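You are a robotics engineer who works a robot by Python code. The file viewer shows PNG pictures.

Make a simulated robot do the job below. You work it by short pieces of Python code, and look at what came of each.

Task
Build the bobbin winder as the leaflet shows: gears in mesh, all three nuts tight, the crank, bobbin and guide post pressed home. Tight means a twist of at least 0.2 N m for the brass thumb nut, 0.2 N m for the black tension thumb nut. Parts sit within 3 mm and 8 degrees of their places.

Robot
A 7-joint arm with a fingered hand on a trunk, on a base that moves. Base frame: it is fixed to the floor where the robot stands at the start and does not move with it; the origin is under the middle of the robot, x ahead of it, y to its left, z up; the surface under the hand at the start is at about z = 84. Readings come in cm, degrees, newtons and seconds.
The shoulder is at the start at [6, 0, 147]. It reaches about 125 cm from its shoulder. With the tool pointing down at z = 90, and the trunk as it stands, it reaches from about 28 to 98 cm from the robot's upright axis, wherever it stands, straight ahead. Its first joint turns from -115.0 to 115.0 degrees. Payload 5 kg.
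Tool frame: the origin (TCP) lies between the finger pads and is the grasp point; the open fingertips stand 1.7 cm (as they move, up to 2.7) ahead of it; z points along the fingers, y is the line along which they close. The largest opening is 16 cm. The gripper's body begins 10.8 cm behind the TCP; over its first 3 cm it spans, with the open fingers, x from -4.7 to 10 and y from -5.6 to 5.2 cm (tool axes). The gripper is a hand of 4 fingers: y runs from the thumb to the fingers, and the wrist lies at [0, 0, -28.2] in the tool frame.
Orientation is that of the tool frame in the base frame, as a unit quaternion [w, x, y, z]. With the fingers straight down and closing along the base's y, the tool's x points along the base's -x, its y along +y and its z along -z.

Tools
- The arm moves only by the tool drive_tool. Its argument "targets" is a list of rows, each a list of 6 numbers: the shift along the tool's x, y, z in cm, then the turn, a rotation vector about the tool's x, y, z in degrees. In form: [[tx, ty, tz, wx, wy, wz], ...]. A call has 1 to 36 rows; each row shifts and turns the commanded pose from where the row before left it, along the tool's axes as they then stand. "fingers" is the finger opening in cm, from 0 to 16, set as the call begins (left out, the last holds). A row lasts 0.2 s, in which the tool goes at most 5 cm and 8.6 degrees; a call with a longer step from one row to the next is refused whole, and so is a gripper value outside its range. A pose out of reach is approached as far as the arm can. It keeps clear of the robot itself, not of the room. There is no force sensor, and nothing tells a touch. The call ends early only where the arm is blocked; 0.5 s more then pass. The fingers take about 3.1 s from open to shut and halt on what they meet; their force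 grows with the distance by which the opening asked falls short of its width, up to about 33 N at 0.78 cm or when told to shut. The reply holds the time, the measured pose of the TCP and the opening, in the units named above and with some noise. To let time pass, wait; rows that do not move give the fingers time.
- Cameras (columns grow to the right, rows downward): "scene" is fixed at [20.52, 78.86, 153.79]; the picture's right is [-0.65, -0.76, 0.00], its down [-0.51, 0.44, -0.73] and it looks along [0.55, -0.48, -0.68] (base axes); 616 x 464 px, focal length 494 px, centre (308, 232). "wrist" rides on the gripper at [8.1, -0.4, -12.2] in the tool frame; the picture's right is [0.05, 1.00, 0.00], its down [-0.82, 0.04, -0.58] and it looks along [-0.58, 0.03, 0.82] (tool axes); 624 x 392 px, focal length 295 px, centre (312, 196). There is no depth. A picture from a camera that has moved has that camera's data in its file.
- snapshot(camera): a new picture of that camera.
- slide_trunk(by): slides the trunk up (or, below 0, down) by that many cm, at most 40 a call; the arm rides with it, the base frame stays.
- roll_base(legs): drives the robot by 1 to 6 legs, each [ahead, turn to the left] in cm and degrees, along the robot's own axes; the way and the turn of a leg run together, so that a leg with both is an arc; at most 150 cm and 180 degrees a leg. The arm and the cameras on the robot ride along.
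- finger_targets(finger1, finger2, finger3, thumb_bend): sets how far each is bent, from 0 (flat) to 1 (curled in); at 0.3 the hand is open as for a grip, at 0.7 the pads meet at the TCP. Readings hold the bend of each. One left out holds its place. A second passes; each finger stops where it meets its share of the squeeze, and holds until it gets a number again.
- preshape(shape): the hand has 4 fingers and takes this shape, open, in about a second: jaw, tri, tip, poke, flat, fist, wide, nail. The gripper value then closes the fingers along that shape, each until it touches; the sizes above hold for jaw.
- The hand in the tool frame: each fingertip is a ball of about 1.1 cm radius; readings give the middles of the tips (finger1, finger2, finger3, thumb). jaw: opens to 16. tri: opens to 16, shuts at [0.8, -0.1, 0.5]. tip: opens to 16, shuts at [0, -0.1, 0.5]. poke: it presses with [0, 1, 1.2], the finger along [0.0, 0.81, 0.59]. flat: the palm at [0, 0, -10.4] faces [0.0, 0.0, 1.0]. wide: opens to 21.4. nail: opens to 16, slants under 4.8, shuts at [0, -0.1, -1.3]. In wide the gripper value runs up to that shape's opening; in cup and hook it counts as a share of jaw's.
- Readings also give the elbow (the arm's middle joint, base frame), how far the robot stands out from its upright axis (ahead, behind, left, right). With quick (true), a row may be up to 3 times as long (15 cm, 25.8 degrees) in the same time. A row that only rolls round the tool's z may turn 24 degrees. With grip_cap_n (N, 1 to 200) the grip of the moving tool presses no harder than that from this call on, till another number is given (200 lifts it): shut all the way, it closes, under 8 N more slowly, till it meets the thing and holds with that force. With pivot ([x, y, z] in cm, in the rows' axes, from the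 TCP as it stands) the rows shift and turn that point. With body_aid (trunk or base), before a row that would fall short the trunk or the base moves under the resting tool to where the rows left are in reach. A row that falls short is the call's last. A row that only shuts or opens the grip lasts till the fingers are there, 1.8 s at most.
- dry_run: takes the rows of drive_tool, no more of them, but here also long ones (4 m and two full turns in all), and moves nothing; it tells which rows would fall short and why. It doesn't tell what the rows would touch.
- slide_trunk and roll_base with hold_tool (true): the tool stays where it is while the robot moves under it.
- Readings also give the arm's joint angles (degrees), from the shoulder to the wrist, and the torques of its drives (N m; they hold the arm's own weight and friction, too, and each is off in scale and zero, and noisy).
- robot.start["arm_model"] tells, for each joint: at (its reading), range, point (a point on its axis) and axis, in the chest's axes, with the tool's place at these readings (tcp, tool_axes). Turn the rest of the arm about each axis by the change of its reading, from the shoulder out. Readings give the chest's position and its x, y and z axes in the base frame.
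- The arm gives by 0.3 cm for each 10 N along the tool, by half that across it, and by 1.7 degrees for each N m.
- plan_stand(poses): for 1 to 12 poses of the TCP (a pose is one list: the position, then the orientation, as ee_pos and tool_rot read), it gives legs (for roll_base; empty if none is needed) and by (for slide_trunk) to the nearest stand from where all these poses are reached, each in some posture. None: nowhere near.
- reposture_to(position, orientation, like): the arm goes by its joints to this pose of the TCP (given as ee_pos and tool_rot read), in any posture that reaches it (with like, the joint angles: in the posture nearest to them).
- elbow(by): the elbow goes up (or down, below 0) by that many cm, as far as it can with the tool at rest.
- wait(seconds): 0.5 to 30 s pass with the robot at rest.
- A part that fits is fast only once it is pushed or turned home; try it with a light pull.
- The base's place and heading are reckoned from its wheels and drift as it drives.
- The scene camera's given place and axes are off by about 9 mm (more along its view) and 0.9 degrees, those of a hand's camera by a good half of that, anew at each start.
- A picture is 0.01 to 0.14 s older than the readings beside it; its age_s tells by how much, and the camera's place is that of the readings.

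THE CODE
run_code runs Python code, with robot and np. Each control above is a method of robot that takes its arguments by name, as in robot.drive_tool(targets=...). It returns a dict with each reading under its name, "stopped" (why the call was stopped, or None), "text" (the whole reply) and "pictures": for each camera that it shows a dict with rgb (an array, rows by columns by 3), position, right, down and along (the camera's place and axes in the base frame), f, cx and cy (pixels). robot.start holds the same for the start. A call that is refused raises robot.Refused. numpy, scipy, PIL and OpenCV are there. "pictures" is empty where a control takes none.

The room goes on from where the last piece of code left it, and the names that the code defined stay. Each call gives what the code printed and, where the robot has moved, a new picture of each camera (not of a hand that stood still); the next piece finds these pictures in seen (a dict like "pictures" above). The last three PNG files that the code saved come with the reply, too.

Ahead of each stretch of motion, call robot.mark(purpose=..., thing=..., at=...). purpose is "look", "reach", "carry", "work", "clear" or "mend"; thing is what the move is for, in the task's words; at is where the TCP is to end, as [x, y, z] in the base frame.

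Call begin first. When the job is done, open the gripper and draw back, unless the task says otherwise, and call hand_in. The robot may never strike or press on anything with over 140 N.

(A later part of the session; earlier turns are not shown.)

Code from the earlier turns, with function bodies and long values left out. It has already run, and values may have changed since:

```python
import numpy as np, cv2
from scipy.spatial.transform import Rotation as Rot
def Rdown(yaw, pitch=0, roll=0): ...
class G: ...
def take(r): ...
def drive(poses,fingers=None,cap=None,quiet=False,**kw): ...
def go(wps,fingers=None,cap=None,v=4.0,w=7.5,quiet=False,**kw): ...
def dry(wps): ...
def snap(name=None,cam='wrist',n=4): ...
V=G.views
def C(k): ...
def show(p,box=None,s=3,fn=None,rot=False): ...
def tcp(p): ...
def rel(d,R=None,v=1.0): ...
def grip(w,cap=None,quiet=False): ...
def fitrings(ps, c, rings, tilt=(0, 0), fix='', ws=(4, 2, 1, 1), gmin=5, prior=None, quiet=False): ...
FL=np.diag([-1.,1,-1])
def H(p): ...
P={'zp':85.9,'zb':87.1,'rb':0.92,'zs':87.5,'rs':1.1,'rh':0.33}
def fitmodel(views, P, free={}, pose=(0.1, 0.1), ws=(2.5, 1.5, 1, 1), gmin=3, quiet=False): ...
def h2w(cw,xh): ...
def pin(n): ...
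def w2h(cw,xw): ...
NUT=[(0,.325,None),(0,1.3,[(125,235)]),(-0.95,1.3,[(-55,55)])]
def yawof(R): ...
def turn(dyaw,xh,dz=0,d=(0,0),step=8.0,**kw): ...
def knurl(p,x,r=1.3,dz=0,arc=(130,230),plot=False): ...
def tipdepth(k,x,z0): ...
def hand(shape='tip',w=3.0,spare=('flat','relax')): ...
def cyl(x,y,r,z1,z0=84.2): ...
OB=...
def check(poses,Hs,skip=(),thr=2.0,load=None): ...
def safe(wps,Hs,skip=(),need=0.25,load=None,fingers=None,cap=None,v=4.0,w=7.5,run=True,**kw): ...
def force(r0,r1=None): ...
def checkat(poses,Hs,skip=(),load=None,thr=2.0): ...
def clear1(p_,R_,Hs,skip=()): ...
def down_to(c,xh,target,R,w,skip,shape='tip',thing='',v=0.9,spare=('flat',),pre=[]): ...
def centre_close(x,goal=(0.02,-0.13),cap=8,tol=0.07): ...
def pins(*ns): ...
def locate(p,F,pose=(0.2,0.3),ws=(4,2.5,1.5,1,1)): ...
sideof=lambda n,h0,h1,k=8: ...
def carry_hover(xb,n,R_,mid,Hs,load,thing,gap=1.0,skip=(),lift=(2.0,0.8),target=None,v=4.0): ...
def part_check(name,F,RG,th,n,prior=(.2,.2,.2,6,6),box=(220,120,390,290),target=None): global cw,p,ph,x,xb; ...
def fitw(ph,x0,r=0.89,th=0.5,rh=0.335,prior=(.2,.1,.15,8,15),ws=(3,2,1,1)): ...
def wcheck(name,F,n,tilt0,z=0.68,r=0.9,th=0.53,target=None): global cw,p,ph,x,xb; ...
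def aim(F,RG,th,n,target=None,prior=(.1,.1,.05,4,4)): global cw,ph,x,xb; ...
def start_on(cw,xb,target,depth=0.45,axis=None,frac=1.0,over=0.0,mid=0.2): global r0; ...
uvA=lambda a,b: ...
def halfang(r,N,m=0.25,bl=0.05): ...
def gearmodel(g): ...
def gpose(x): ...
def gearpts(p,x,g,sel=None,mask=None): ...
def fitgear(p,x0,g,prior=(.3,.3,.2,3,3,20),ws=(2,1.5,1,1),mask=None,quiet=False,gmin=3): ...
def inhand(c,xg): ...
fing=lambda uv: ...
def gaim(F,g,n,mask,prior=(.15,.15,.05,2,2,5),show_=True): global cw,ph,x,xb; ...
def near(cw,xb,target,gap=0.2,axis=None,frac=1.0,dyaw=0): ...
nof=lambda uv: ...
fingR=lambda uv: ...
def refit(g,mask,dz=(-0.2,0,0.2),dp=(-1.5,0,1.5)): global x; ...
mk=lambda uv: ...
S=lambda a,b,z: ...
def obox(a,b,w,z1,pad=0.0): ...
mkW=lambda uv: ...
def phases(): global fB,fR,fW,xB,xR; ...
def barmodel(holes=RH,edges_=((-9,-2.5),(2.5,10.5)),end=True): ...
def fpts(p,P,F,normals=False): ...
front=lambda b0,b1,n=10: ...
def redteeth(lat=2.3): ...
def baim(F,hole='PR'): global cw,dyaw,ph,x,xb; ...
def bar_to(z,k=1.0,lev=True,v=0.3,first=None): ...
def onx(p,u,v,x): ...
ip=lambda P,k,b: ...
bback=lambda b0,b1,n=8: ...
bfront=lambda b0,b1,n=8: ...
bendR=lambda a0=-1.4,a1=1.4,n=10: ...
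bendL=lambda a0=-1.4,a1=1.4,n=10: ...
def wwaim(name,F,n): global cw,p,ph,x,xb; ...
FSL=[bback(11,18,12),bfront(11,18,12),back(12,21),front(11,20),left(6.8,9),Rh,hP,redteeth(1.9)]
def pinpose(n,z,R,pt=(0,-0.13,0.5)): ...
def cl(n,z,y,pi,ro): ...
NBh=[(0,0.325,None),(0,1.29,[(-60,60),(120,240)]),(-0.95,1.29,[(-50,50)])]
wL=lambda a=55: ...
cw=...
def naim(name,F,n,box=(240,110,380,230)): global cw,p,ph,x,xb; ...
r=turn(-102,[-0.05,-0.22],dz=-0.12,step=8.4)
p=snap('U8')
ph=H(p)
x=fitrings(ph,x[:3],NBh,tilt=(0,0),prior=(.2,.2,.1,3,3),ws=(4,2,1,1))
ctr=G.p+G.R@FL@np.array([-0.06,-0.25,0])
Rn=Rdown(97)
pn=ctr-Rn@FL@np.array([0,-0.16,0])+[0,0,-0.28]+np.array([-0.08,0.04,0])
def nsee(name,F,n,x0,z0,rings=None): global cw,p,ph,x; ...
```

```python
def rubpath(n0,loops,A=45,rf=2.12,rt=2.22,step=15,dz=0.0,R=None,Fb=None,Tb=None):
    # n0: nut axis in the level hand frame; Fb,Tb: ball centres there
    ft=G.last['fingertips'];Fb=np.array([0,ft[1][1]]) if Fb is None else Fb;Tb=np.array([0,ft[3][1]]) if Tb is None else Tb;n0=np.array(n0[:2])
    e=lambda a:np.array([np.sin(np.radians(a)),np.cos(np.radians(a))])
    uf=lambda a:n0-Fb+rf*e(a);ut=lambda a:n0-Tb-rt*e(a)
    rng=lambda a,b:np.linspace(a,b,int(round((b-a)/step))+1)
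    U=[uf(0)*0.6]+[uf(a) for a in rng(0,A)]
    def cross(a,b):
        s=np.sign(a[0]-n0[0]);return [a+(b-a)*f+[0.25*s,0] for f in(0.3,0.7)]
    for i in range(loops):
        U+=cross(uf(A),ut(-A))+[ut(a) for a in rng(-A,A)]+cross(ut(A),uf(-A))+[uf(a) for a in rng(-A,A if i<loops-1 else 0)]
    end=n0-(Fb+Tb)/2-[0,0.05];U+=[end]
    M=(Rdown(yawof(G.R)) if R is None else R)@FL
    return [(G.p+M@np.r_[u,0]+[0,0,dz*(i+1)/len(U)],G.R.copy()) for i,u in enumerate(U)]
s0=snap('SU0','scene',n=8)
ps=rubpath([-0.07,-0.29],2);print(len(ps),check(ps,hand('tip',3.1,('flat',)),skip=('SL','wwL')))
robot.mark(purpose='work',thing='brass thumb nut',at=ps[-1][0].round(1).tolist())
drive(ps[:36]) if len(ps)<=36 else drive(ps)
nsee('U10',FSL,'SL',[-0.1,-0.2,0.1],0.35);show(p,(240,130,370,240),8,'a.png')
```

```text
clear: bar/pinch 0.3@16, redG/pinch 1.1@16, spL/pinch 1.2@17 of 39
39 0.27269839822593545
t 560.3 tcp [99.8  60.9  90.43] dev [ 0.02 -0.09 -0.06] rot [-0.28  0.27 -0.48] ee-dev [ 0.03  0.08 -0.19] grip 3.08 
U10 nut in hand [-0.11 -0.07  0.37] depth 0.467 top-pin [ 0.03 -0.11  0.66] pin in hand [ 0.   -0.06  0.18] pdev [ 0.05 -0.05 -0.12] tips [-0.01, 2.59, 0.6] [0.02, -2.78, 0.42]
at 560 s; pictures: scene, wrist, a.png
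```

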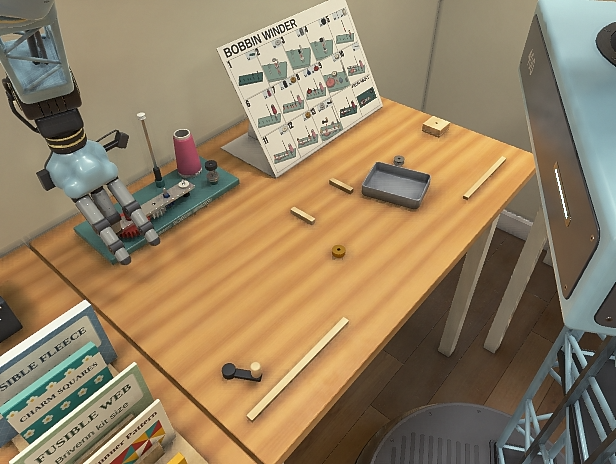

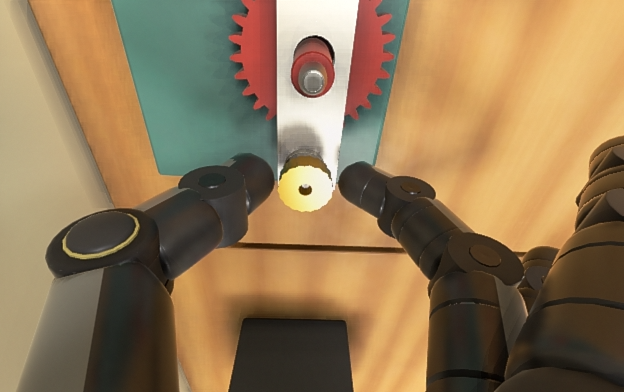

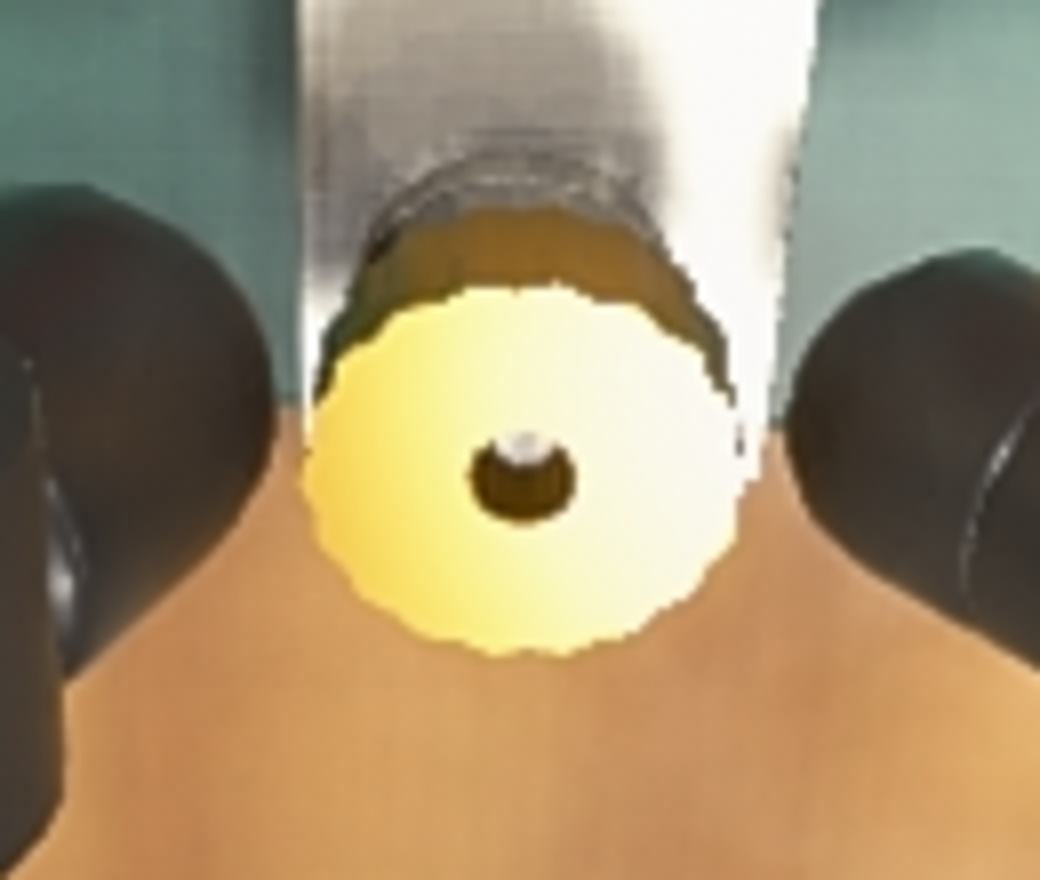

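```python
for r in G.log[-4:]:print(r['clock'],r['ee_pos'],np.round(r['cmd'][0],2),r['grip_width'],r['fingertips'][1],r['fingertips'][3],r['joint torques'],r['bend'])
print(force(G.log[-1],G.log[-2]),force(G.log[-3],G.log[-2]))
for k in('U9','U10'):
    xx=fitrings(H(k),[-0.1,-0.2,0.3],NBh,prior=(.3,.3,.1,1,1),quiet=True);print(k,knurl(k,xx,arc=(130,230))[1],knurl(k,xx,arc=(-50,50))[1])
s1=snap('SU1','scene',n=8)
for box in ((205,165,245,205),(72,215,112,265)):
    A_,B_=[cv2.cvtColor(s['rgb'],cv2.COLOR_RGB2GRAY)[box[1]:box[3],box[0]:box[2]].astype(np.float32) for s in(s0,s1)];print(cv2.phaseCorrelate(A_,B_))
```

```text
549.7 [99.77, 61.32, 90.62] [99.68 61.23 90.77] 3.21 [0.02, 2.47, 0.61] [0.02, -2.78, 0.42] [-1.59, -49.46, -14.44, -6.11, -0.17, -0.44, 0.15] [0.1, 0.63, 0.1, 0.62]
551.7 [99.58, 61.12, 90.34] [99.59 61.03 90.49] 3.22 [0.02, 2.47, 0.61] [0.02, -2.78, 0.42] [-1.42, -49.65, -13.12, -6.74, -0.06, -0.27, 0.09] [0.01, 0.63, 0.01, 0.62]
559.3 [100.68, 60.14, 90.22] [100.64  60.02  90.49] 3.08 [-0.01, 2.59, 0.6] [0.02, -2.78, 0.42] [-1.17, -49.92, -12.29, -6.75, -0.19, -0.3, 0.21] [0.01, 0.62, 0.01, 0.62]
560.3 [99.81, 61.07, 90.3] [99.78 60.99 90.49] 3.08 [-0.01, 2.59, 0.6] [0.02, -2.78, 0.42] [-0.75, -49.78, -12.73, -7.42, -0.23, -0.44, 0.09] [0.01, 0.62, 0.01, 0.62]
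[ 0.2  0.1 -0.8] [-0.3  0.  -0.2]
U9 {18: (np.float64(0.2), np.float64(-6.0)), 20: (np.float64(0.13), np.float64(-5.4)), 24: (np.float64(0.04), np.float64(-1.4))} {18: (np.float64(0.24), np.float64(-6.1)), 20: (np.float64(0.15), np.float64(-5.7)), 24: (np.float64(0.05), np.float64(3.3))}
U10 {18: (np.float64(0.2), np.float64(-5.9)), 20: (np.float64(0.14), np.float64(-5.1)), 24: (np.float64(0.01), np.float64(-1.6))} {18: (np.float64(0.22), np.float64(-5.8)), 20: (np.float64(0.11), np.float64(-5.6)), 24: (np.float64(0.06), np.float64(4.5))}
((0.06591677919471906, -0.06686055328770735), 1.0039022716879844)
((-0.37652904310611746, -0.32179820052711605), 0.9568818634562194)
at 560 s; pictures: none, as the robot has not moved
```

```python
M=G.R@FL;p00=G.p.copy();n0=np.array([-0.03,-0.07]);Fb=np.array([0,2.55]);r0=G.last
e=lambda a:np.array([np.sin(np.radians(a)),np.cos(np.radians(a))])
uf=lambda a,rho:p00+M@np.r_[n0-Fb+rho*e(a),0]
r=drive([(uf(0,2.2),G.R),(uf(0,1.95),G.R),(uf(0,1.8),G.R)],cap=14);print(force(r0),r['fingertips'][1])
r=drive([(uf(a,1.8),G.R) for a in(7,14,21)]);print(force(r0),r['fingertips'][1])
p=snap('U11');ph=H(p);show(p,(240,130,370,240),8,'a.png')
xx=fitrings(ph,[-0.75,0.8,0.3],[(0,0.325,None),(0,1.29,[(-60,60),(120,240)])],prior=(.3,.3,.1,1,1),ws=(6,4,2,1,1));print(knurl('U11',xx,arc=(130,230))[1],knurl('U11',xx,arc=(-50,50))[1])
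```

```text
t 561.3 tcp [100.65  61.09  90.32] dev [ 0.06  0.03 -0.17] rot [-0.32  0.28 -0.59] ee-dev [-0.05 -0.13 -0.09] grip 3.22 
[ 2.6  0.2 -0.8] [0.04, 2.89, 0.69]
t 562.4 tcp [100.58  61.57  90.41] dev [-0.06 -0.15 -0.08] rot [-0.35  0.37 -0.54] ee-dev [ 0.   -0.01  0.06] grip 3.16 
[4.2 1.6 0.5] [-0.06, 2.8, 0.72]
c [-0.666, 0.798, 0.333] tilt [0.3, -0.9] med 0.25 n 87
{18: (np.float64(0.21), np.float64(8.1)), 20: (np.float64(0.12), np.float64(7.7)), 24: (np.float64(0.03), np.float64(-4.0))} {18: (np.float64(0.26), np.float64(8.4)), 20: (np.float64(0.11), np.float64(8.6)), 24: (np.float64(0.06), np.float64(0.0))}
at 562 s; pictures: scene, wrist, a.png
```

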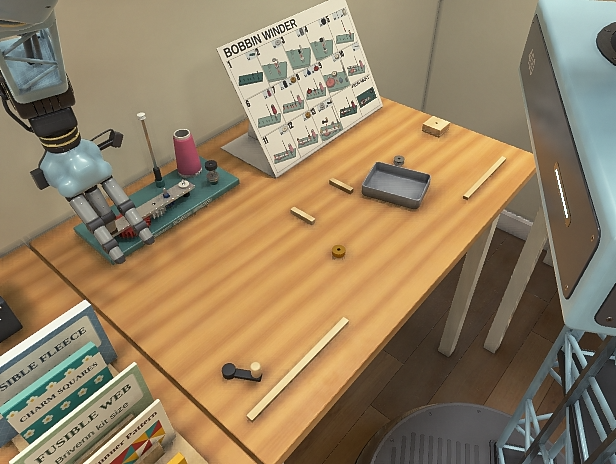

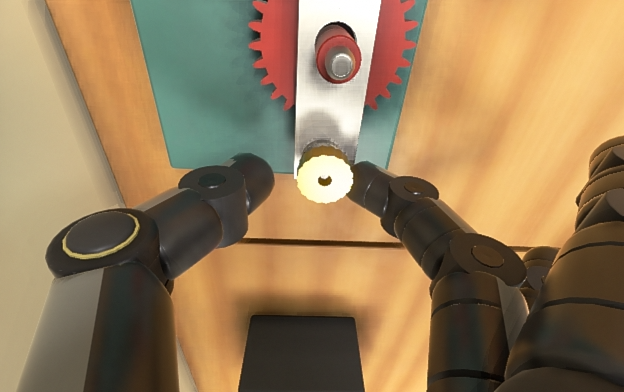

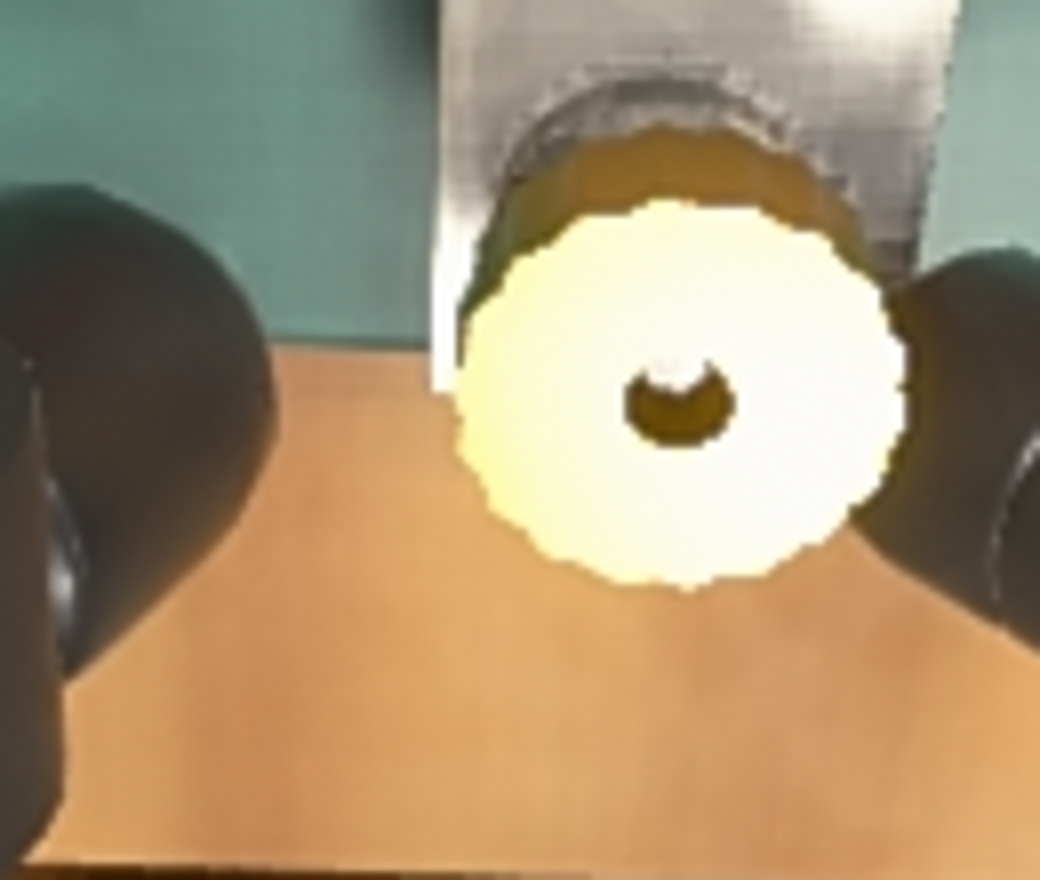

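```python
def rubU(n0,Fb,Tb,passes,A=45,rf=1.74,rt=1.86,step=22.5,a0=None,out=(2.25,2.35),last=45):
    n0=np.array(n0[:2]);Fb=np.array(Fb);Tb=np.array(Tb)
    u=[lambda a,r:n0-Fb+r*e(a),lambda a,r:n0-Tb-r*e(a)];rr=(rf,rt)
    rng=lambda a,b:np.linspace(a,b,max(int(round((b-a)/step)),1)+1)
    U=[u[0](0,2.2)]+[u[0](a,rf) for a in rng(5,A)] if a0 is None else [u[0](a,rf) for a in rng(a0,A)[1:]]
    for i in range(1,passes+1):
        s=i%2;U+=[u[1-s](A+9,out[1-s]),u[s](-A-9,out[s])]+[u[s](a,rr[s]) for a in rng(-A,A if i<passes else 0)]
    U+=[u[s](4,out[s]),n0-(Fb+Tb)/2+[0,0.03]]
    return U
U=rubU(n0,(0,2.55),(0,-2.78),4,a0=21);ps=[(p00+M@np.r_[u,0]+[0,0,0.05],G.R.copy()) for u in U]
print(len(ps),check(ps,hand('tip',3.1,('flat',)),skip=('SL','wwL')))
r=drive(ps)
nsee('U12',FSL,'SL',[-0.1,-0.1,0.1],0.33);show(p,(240,130,370,240),8,'a.png')
```

```text
clear: bar/pinch 0.3@0, spL/pinch 1.1@0, redG/pinch 1.1@9, redS/pinch 1.7@8 of 29
29 0.2976983982259269
t 568.7 tcp [99.71 60.95 90.62] dev [ 0.   -0.    0.08] rot [-0.18  0.03 -0.4 ] ee-dev [ 0.07 -0.01  0.11] grip 3.16 
U12 nut in hand [-0.06 -0.15  0.02] depth 0.381 top-pin [ 0.03 -0.12  0.59] pin in hand [ 0.06 -0.13 -0.19] pdev [ 0.05 -0.08  0.11] tips [0.02, 2.54, 0.65] [0.02, -2.78, 0.42]
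at 569 s; pictures: scene, wrist, a.png
```

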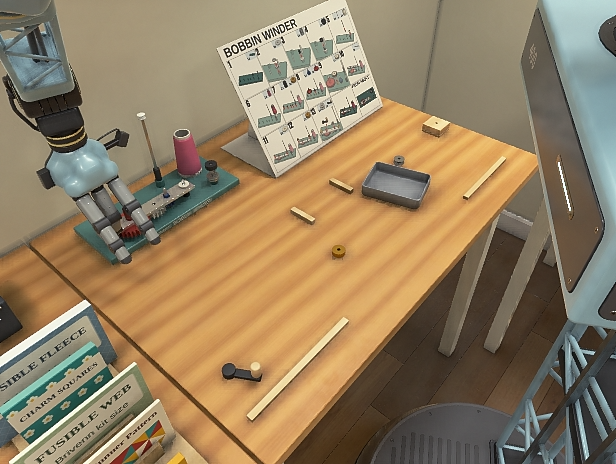

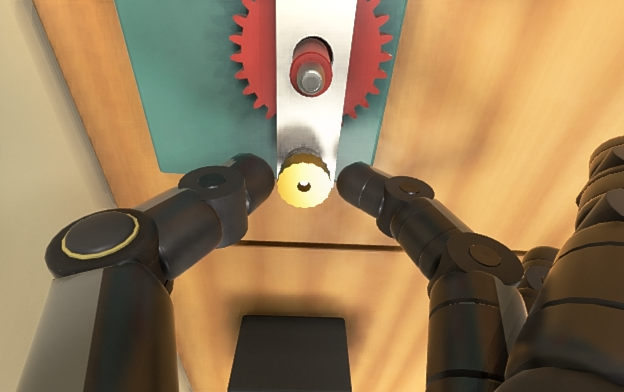

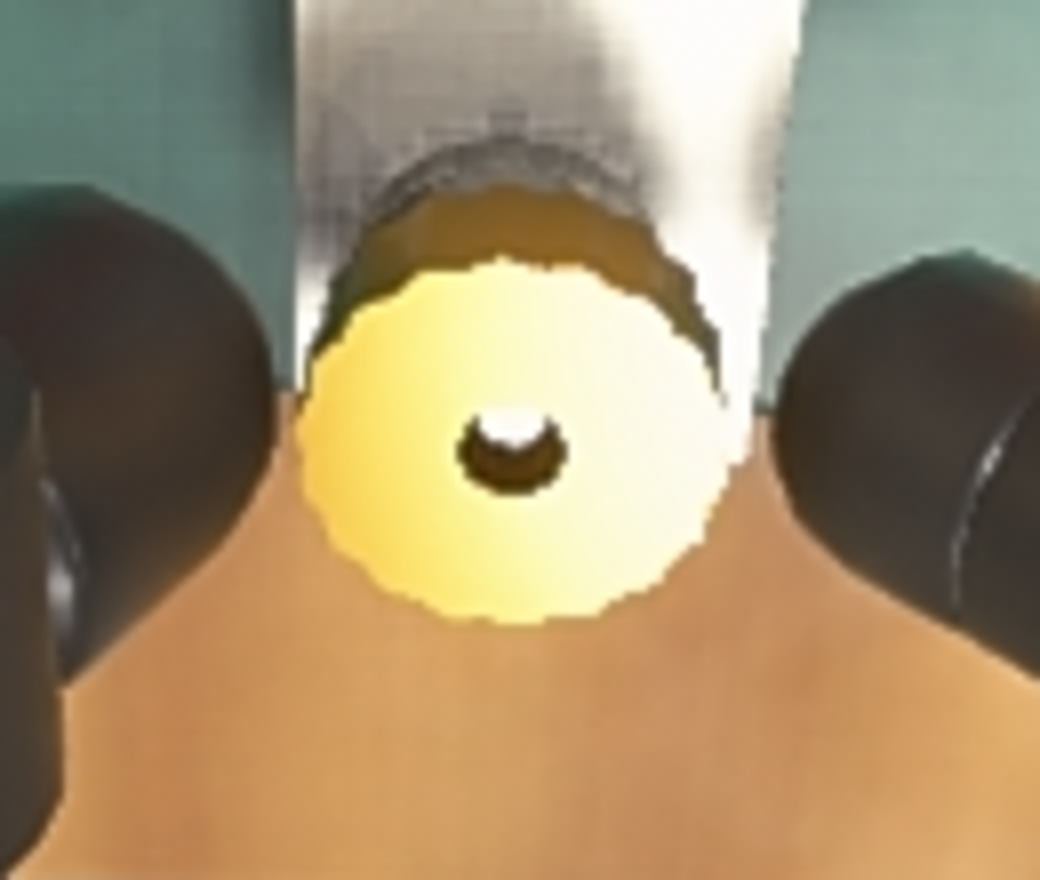

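```python
def rub(name,F,n,z0,passes=4,dz=0,**kw):
    global n0
    ft=G.last['fingertips'];U=rubU(n0,(0,2.55),(0,-2.78),passes,**kw);M=G.R@FL;ps=[(G.p+M@np.r_[u,0]+[0,0,dz*min(1,(i+1)/3)],G.R.copy()) for i,u in enumerate(U)]
    print(len(ps),end=' ');drive(ps,quiet=True);d=nsee(name,F,n,[-0.1,-0.1,0.1],z0);n0=np.r_[w2h(cw,pin(n))[0]-0.04,x[1]];return d
n0=np.array([0.0,-0.14])
d=rub('U13',FSL,'SL',0.26,rf=1.62,rt=1.72,dz=-0.1,A=50,step=25)
if d>0.16:d=rub('U14',FSL,'SL',0.15,rf=1.62,rt=1.72,dz=-0.05,A=50,step=25)
show(p,(240,130,370,240),8,'a.png')
```

```text
32 U13 nut in hand [-0.07 -0.18  0.26] depth 0.288 top-pin [ 0.03 -0.18  0.58] pin in hand [ 0.11 -0.17 -0.03] pdev [ 0.02 -0.13 -0.03] tips [0.02, 2.5, 0.63] [0.02, -2.78, 0.42]
32 U14 nut in hand [-0.2  -0.04  0.16] depth 0.185 top-pin [ 0.03 -0.14  0.43] pin in hand [-0.06 -0.02 -0.08] pdev [ 0.12 -0.02 -0.04] tips [0.01, 2.33, 0.61] [0.02, -2.78, 0.42]
at 582 s; pictures: scene, wrist, a.png
```

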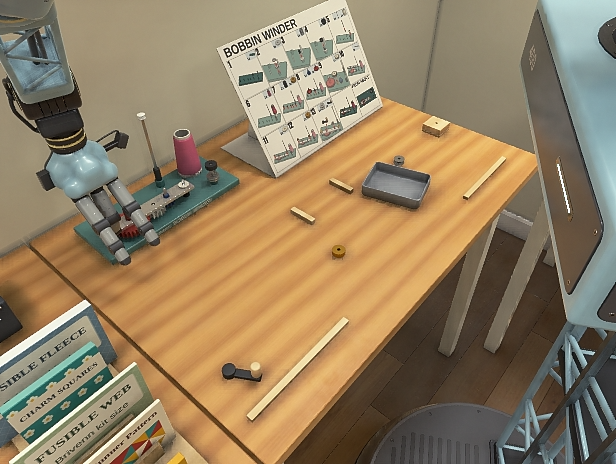

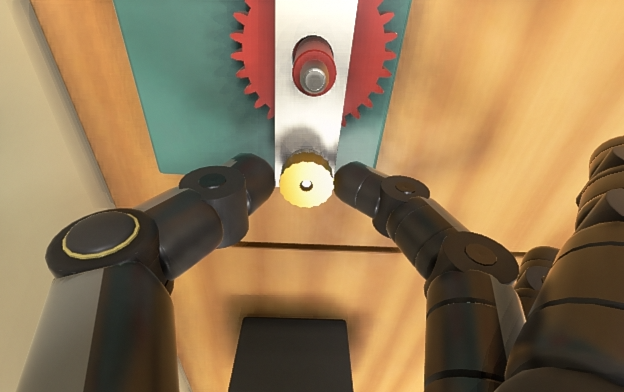

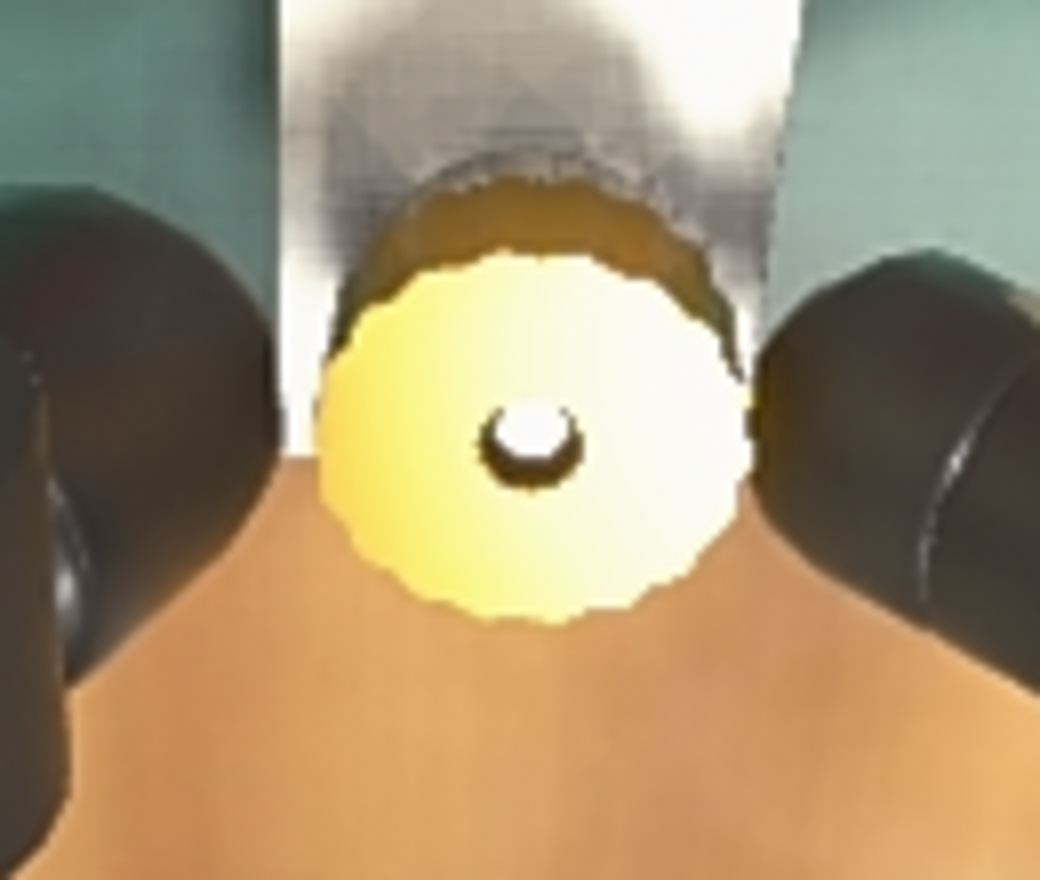

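```python
d=rub('U15',FSL,'SL',0.1,rf=1.62,rt=1.68,dz=-0.05,A=50,step=25);show(p,(240,130,370,240),8,'a.png')
```

```text
32 U15 nut in hand [-0.08 -0.17  0.21] depth 0.144 top-pin [ 0.03 -0.14  0.37] pin in hand [ 0.07 -0.16 -0.02] pdev [ 0.1  -0.05 -0.09] tips [0.01, 2.52, 0.57] [0.0, -2.68, 0.36]
at 589 s; pictures: scene, wrist, a.png
```

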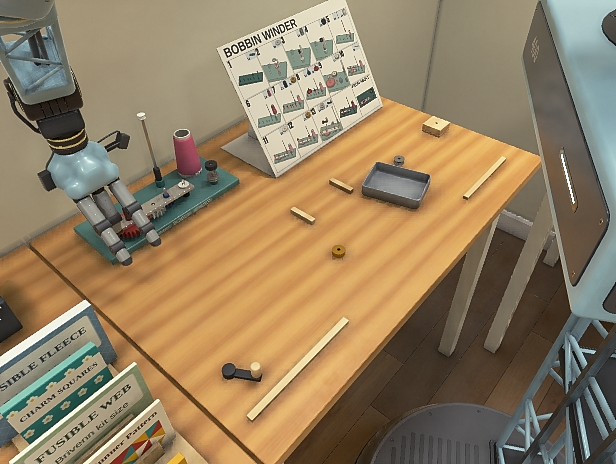

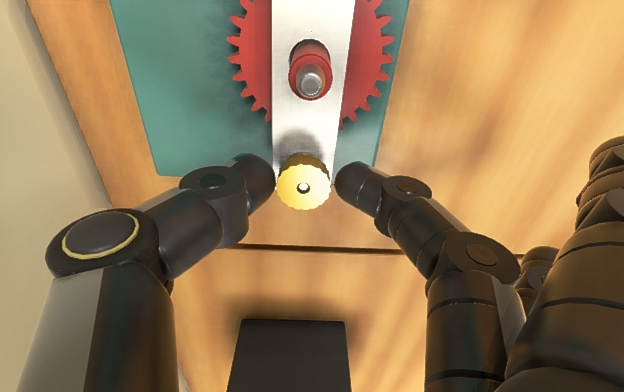

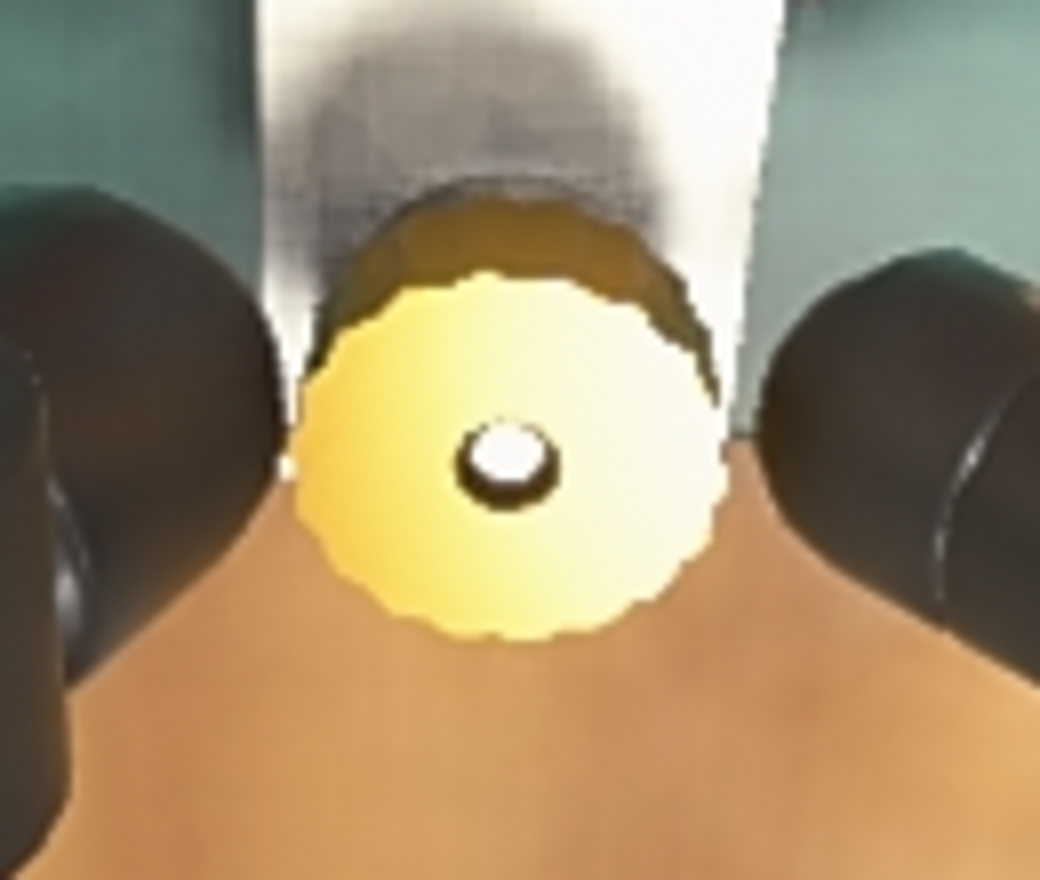

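```python
ctr=G.p+G.R@FL@np.array([0.03,-0.165,0])
Rn=Rdown(146);pn=ctr-Rn@FL@np.array([0,-0.15,0])+np.array([-0.02,0.04,0.03])
robot.mark(purpose='work',thing='brass thumb nut',at=pn.round(1).tolist())
go([(pn,Rn,0.2)],w=8.3)
r=grip(0,19);print(r['joint torques'])
def kn(name):
    global p,ph,x
    p=snap(name);ph=H(p);x=fitrings(ph,[-0.05,-0.15,0.15],NBh,prior=(.3,.3,.1,1,1),ws=(4,2,1,1),quiet=True)
    k=knurl(name,x,arc=(130,230))[1][18][1];r=G.last;lag=Rot.from_matrix(tcp(p)[1]@G.R.T).as_rotvec(degrees=True)[2]
    print(name,x[:3].round(2),'depth %.3f'%tipdepth(name,x,0.12),'phase',k,'lag %.2f'%lag,'tq',r['joint torques'][4:],'tips',r['fingertips'][1],r['fingertips'][3],r['grip_width'])
kn('U16')
r=turn(-48,[0,-0.15],dz=-0.01,step=8.0,quiet=True);kn('U17');show(p,(240,130,370,240),8,'a.png')
```

```text
t 591.1 tcp [99.98 60.78 90.38] dev [ 0.28 -0.1   0.01] rot [-0.35  0.05 -0.06] ee-dev [ 0.22 -0.05 -0.07] grip 3.14 
t 592.2 tcp [99.83 60.87 90.4 ] dev [ 0.13 -0.01  0.03] rot [-0.29  0.2  -0.36] ee-dev [ 0.13  0.05 -0.09] grip 2.13 
tips [0.0, 1.78, 0.54] [-0.08, -2.34, 0.35]
[-2.0, -50.64, -11.73, -8.97, -0.15, -0.4, 0.16]
U16 [-0.08 -0.19  0.18] depth 0.141 phase -0.2 lag -0.36 tq [-0.15, -0.4, 0.16] tips [0.0, 1.78, 0.54] [-0.08, -2.34, 0.35] 2.13
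U17 [-0.1  -0.17  0.11] depth 0.106 phase 4.8 lag -0.35 tq [0.11, -0.77, 0.34] tips [0.0, 1.78, 0.54] [-0.06, -2.24, 0.37] 2.06
at 594 s; pictures: scene, wrist, a.png
```

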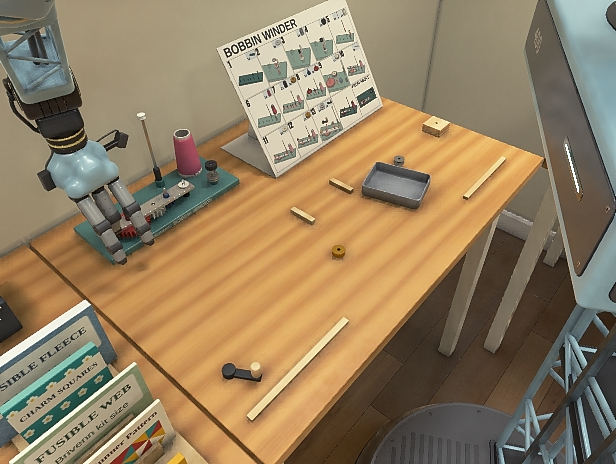

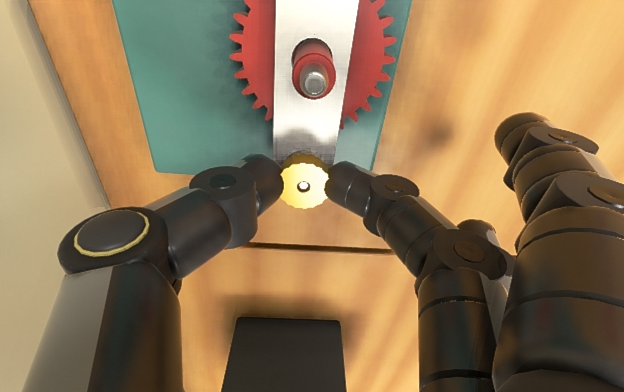

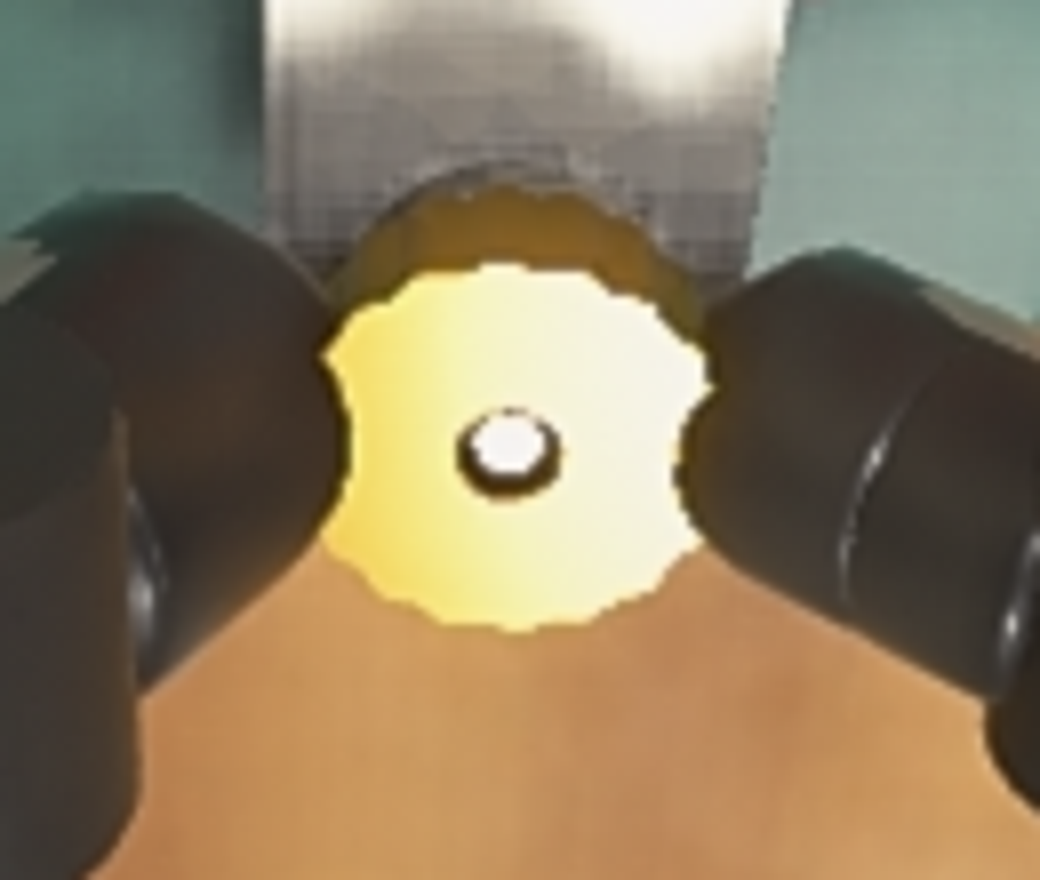

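```python
r=turn(-14,[0,-0.15],step=7.0,quiet=True);kn('U18')
```

```text
U18 [-0.1  -0.17  0.09] depth 0.143 phase 5.5 lag -0.23 tq [0.38, -0.67, 0.01] tips [0.0, 1.78, 0.54] [-0.06, -2.24, 0.37] 2.06
at 595 s; pictures: scene, wrist
```

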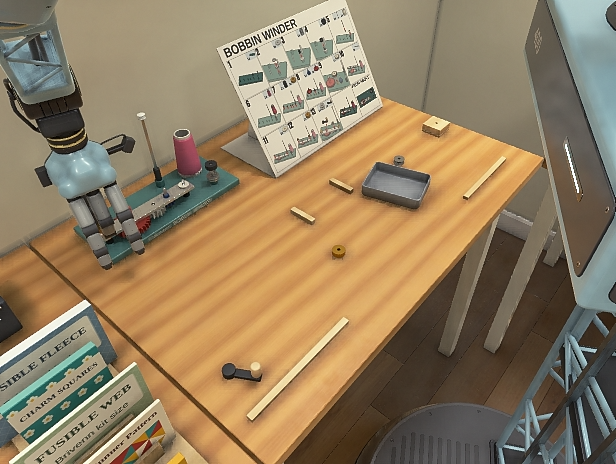

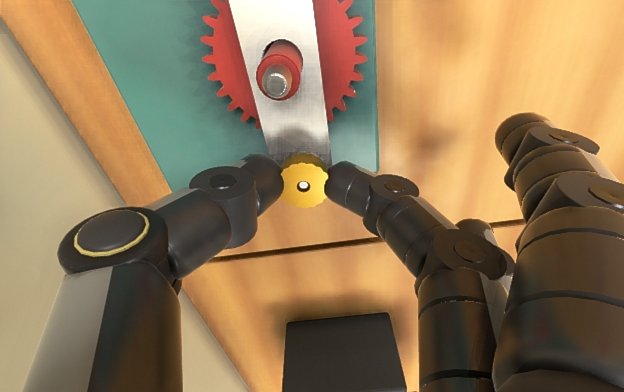

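```python
r=turn(-37,[0,-0.15],step=7.5,dz=-0.01,quiet=True);kn('U19')
t7=np.array([(l['clock'],l['joint torques'][6]) for l in G.log if l['clock']>200]);print('j7 mean/sd',t7[:,1].mean(),t7[:,1].std(),np.percentile(t7[:,1],[1,5,50,95,99]))
for k in ('T4k0a','T4k0b','T4l0a','T4l0b','T4m'):
    xx=fitrings(H(k),[0,-0.1,0],NUT,prior=(.3,.3,.15,2,2),quiet=True);print(k,knurl(k,xx)[1][18],V[k]['read']['joint torques'][6],Rot.from_matrix(tcp(V[k])[1]@V[k]['cmd'][1].T).as_rotvec(degrees=True)[2].round(2))
```

```text
U19 [-0.16 -0.17  0.1 ] depth 0.151 phase -9.6 lag 0.15 tq [0.25, -0.58, 0.18] tips [0.0, 1.78, 0.54] [-0.06, -2.24, 0.37] 2.05
j7 mean/sd 0.11355029585798815 0.07899778374860002 [-0.07  0.    0.11  0.25  0.3 ]
T4k0a (np.float64(0.18), np.float64(-6.6)) 0.19 0.03
T4k0b (np.float64(0.22), np.float64(-7.0)) 0.2 -0.42
T4l0a (np.float64(0.22), np.float64(2.7)) 0.13 -0.06
T4l0b (np.float64(0.21), np.float64(-2.0)) 0.39 0.02
T4m (np.float64(0.19), np.float64(-2.1)) 0.45 0.48
at 596 s; pictures: scene, wrist
```

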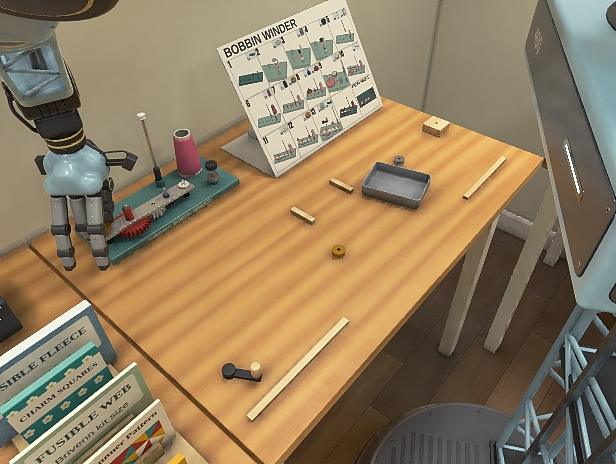

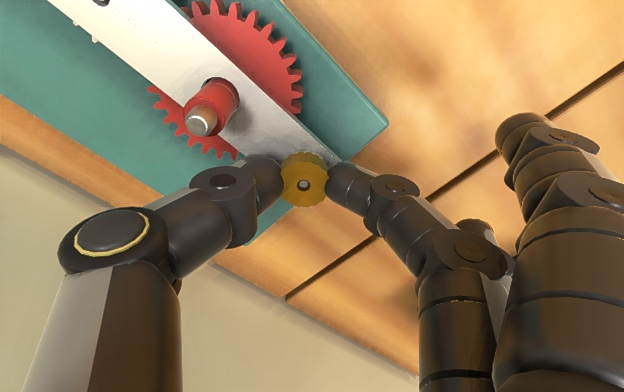

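```python
rs=[robot.snapshot(camera='wrist') for i in range(12)]
print(rs[0].keys());print([r.get('joint torques',[None]*7)[6] for r in rs],[r.get('clock') for r in rs])
```

```text
dict_keys(['stopped', 'text', 'taken', 'pictures'])
[None, None, None, None, None, None, None, None, None, None, None, None] [None, None, None, None, None, None, None, None, None, None, None, None]
at 596 s; pictures: none, as the robot has not moved
```

```python
def tq(n=4):
    t=[G.last['joint torques'][6]]+[take(robot.wait(seconds=0.5))['joint torques'][6] for i in range(n)];print(t,'net %.2f'%(np.mean(t)-0.11));return np.mean(t)-0.11
tq(4)
```

```text
[0.18, 0.36, 0.38, 0.3, 0.36] net 0.21
at 598 s; pictures: scene, wrist
```

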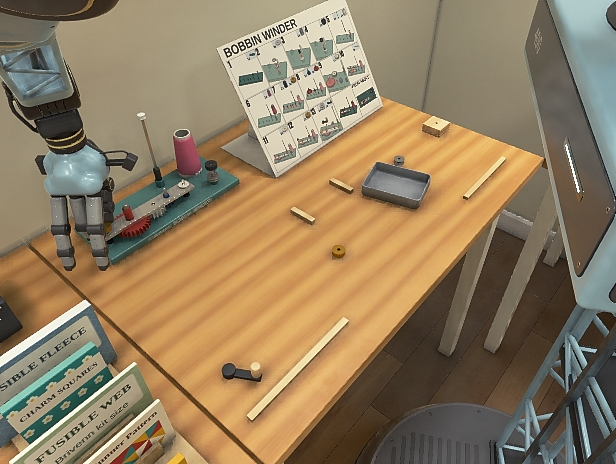

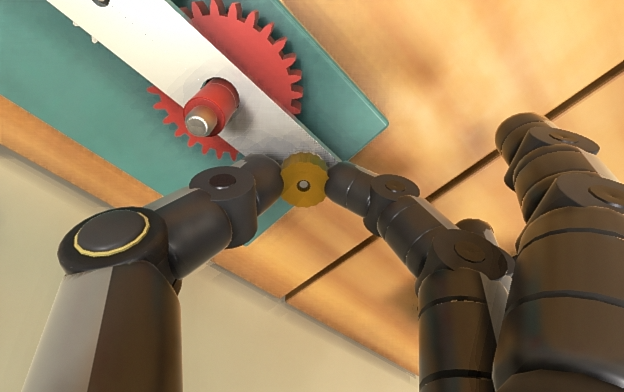

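```python
drive([(G.p.copy(),G.R.copy())],fingers=3.2,quiet=True)
Rn=Rdown(103);pn=ctr-Rn@FL@np.array([0,-0.15,0])+np.array([0,0.0,0.0])
go([(pn,Rn,0.2)],w=8.3,quiet=True)
r=grip(0,19);kn('U20')
r=turn(-50,[0,-0.15],dz=-0.01,step=7.2,quiet=True);kn('U21');tq(3)
```

```text
t 603.2 tcp [99.68 60.99 90.35] dev [0.03 0.06 0.01] rot [-0.32  0.22 -0.55] ee-dev [ 0.16  0.12 -0.08] grip 2.16 
tips [0.04, 1.91, 0.51] [-0.02, -2.32, 0.21]
U20 [-0.16 -0.13  0.17] depth 0.101 phase -4.4 lag -0.55 tq [-0.35, -0.5, 0.22] tips [0.04, 1.91, 0.51] [-0.02, -2.32, 0.21] 2.16
U21 [-0.15 -0.09  0.09] depth 0.138 phase 9.9 lag 0.15 tq [0.19, -0.04, 0.42] tips [0.0, 1.95, 0.52] [0.0, -2.27, 0.41] 2.08
[0.42, 0.47, 0.37, 0.3] net 0.28
at 607 s; pictures: scene, wrist
```

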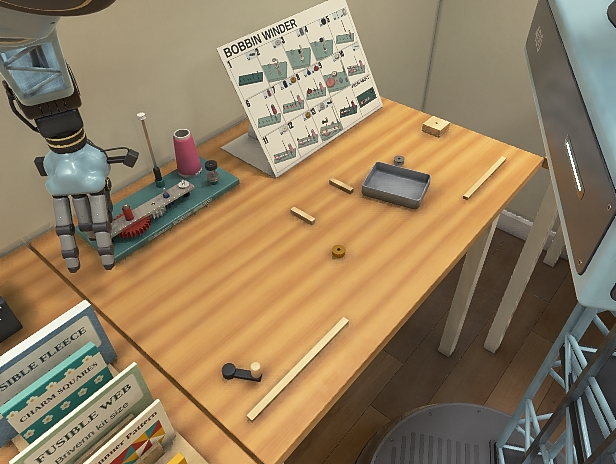

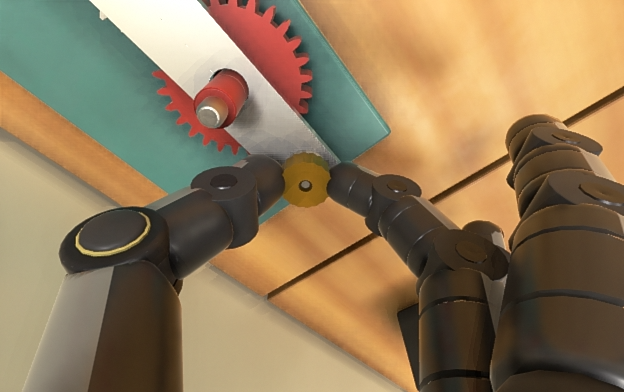

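```python
print(cl('SL',89.75,41,0,0))
r=drive([(G.p.copy(),G.R.copy())],fingers=0,cap=25,quiet=True)
r=turn(-12,[0,-0.13],step=6,quiet=True);kn('U22');tq(2)
```

```text
(np.float64(0.7751387156377154), 'redS/pinch')
U22 [-0.11 -0.07  0.08] depth 0.144 phase 8.6 lag 0.02 tq [-0.25, -0.73, 0.25] tips [0.0, 1.95, 0.52] [-0.02, -2.24, 0.34] 2.01
[0.25, 0.43, 0.47] net 0.27
at 609 s; pictures: scene, wrist
```

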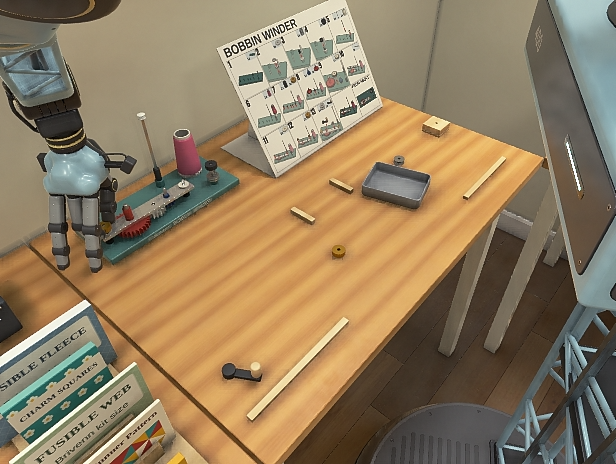

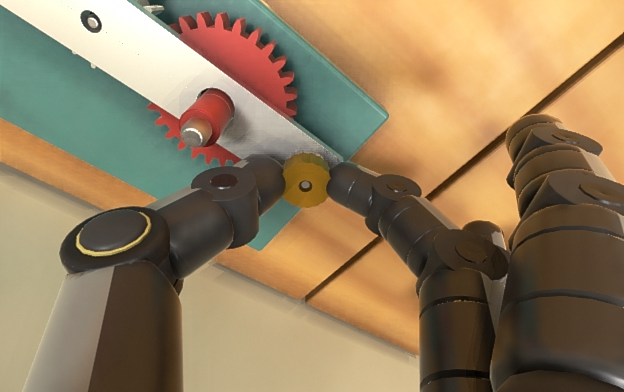

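```python
s2=snap('SU2','scene',n=8)
for box in ((215,170,245,200),(140,190,175,240),(260,40,330,150)):
    A_,B_=[cv2.cvtColor(s['rgb'],cv2.COLOR_RGB2GRAY)[box[1]:box[3],box[0]:box[2]].astype(np.float32) for s in(V['SN1'],s2)];print(cv2.phaseCorrelate(A_,B_))
OB['nutL']=cyl(P['SLx'],P['SLy'],1.35,90.25)
Hr=hand('tip',3.0,('flat',));FB_=np.array([0,2.5,0.6]);TB_=np.array([0,-2.75,0.4])
def ballpose(n,ball,sgn,a,rho,z,R):
    M=Rdown(yawof(R))@FL;return np.r_[pin(n)[:2],z]+M@np.r_[sgn*rho*e(a),0]-R@ball
def rubclear(R,who,A=45,z=89.9):
    out=[]
    for ball,sg,rho in [((FB_,1,1.65),(TB_,-1,1.8))[w] for w in who]:
        for a,r_ in((-A-9,2.3),(-A,rho),(0,rho),(A,rho),(A+9,2.3)):
            out.append(clear1(ballpose('SR',ball,sg,a,r_,z,R),R,Hr,('SR',('wwR','pinch'),('spR','pinch'),('bar','pinch'))))
    return min(out)
res=[]
for y in (75,80,85,110,115,120,125,130,135):
    for pi in ((-10,-5,0,5) if y<100 else (-40,-35,-30,-25,-20)):
        for ro in (0,-5,-10):
            R=Rdown(y,pi,ro);res.append((y,pi,ro,rubclear(R,[0]),rubclear(R,[1])))
for key,nm in((lambda t:t[3][0],'finger'),(lambda t:t[4][0],'thumb'),(lambda t:min(t[3][0],t[4][0]),'both')):
    print(nm)
    for t in sorted(res,key=key,reverse=True)[:6]:print('  ',t[:3],'%.2f %s'%t[3],'%.2f %s'%t[4])
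```

```text
((0.13339352242562086, -0.20362441969371048), 0.5864452242851257)
((0.18925938330222536, -0.20302236913079952), 0.8767319250106812)
((-0.006755252766424746, 0.002161848329983229), 0.9990287334140804)
finger
   (120, -35, -10) 0.83 sleeve/pinch -0.09 blueS/pinch
   (120, -40, -10) 0.83 sleeve/pinch -0.22 blueS/pinch
   (125, -25, -10) 0.81 blueS/pinch 0.05 blueS/pinch
   (120, -30, -10) 0.79 post2/pinch 0.05 blueS/pinch
   (115, -40, -10) 0.76 sleeve/pinch -0.03 blueS/pinch
   (125, -30, -10) 0.74 blueS/pinch -0.08 blueS/pinch
thumb
   (85, 0, -10) -1.04 post2/pinch 0.76 cone/pinch
   (110, -20, -5) -1.44 post2/pinch 0.75 post2/pinch
   (110, -20, -10) -0.85 post2/pinch 0.71 blueS/pinch
   (85, -5, -10) -1.60 post2/pinch 0.70 post2/pinch
   (80, 0, -10) -0.72 cone/pinch 0.70 cone/pinch
   (75, 0, -10) -0.95 cone/pinch 0.69 cone/pinch
both
   (110, -35, -10) 0.29 post2/pinch 0.33 blueS/pinch
   (115, -30, -10) 0.41 post2/pinch 0.24 blueS/pinch
   (110, -40, -10) 0.52 post2/pinch 0.21 blueS/pinch
   (120, -25, -10) 0.48 post2/pinch 0.19 blueS/pinch
   (125, -20, -10) 0.52 post2/pinch 0.19 blueS/pinch
   (115, -35, -5) 0.13 post2/pinch 0.15 blueS/pinch
at 609 s; pictures: none, as the robot has not moved
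```

```python
tB=np.array([68.2,29.4,85.54]);R_=Rdown(140,-28,0);PP=np.array([0,-0.13,0.5])
h=tB+[0,0,2.4]-R_@PP
robot.mark(purpose='clear',thing='brass thumb nut',at=(G.p+[0,0,3]).round(1).tolist())
drive([(G.p.copy(),G.R.copy())],fingers=3.7,quiet=True)
W=[rel([0,0,3.2],v=1.3),(G.p+[-9,-3,6],Rdown(62,-4),3.5),(h+[1.5,1.5,3.5],R_,4),(h,R_,1.3)]
robot.mark(purpose='reach',thing='brass thumb nut',at=(h-[0,0,2.6]).round(1).tolist())
dry(W)
print(checkat([(h,R_),(h-[0,0,2.6],R_)],hand('tip',3.7,('flat',)),skip=('nutB',)))
safe(W,hand('tip',3.7,('flat',)),skip=('nutB',('nutL','pinch'),('SL','pinch'),('wwL','pinch'),('bar','pinch')))
p=snap('U23');c=C(p);ph=H(p);show(p,(240,110,370,240),8,'a.png');print(G.last['joint angles'])
```

```text
every row is in reach
fingertips at the last pose, as now bent (base frame): [[61.4, 18.9, 91.3], [66.2, 27.2, 88.1], [57.3, 22.3, 88.5], [70.0, 31.9, 88.2]]
clear: table/pinch -0.1@0, table/spare 0.4@0 of 1
-0.07170524071409834
clear: redS/pinch 0.7@0, redG/pinch 1.1@0, spL/pinch 1.8@0 of 22
t 615.6 tcp [67.87 29.44 88.62] dev [-0.07 -0.01  0.24] rot [-0.12  0.27 -0.06] ee-dev [0.02 0.18 0.26] grip 3.82 
[-43.3, 101.4, -39.9, 133.4, -23.6, -42.8, -132.5]
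at 616 s; pictures: scene, wrist, a.png
```

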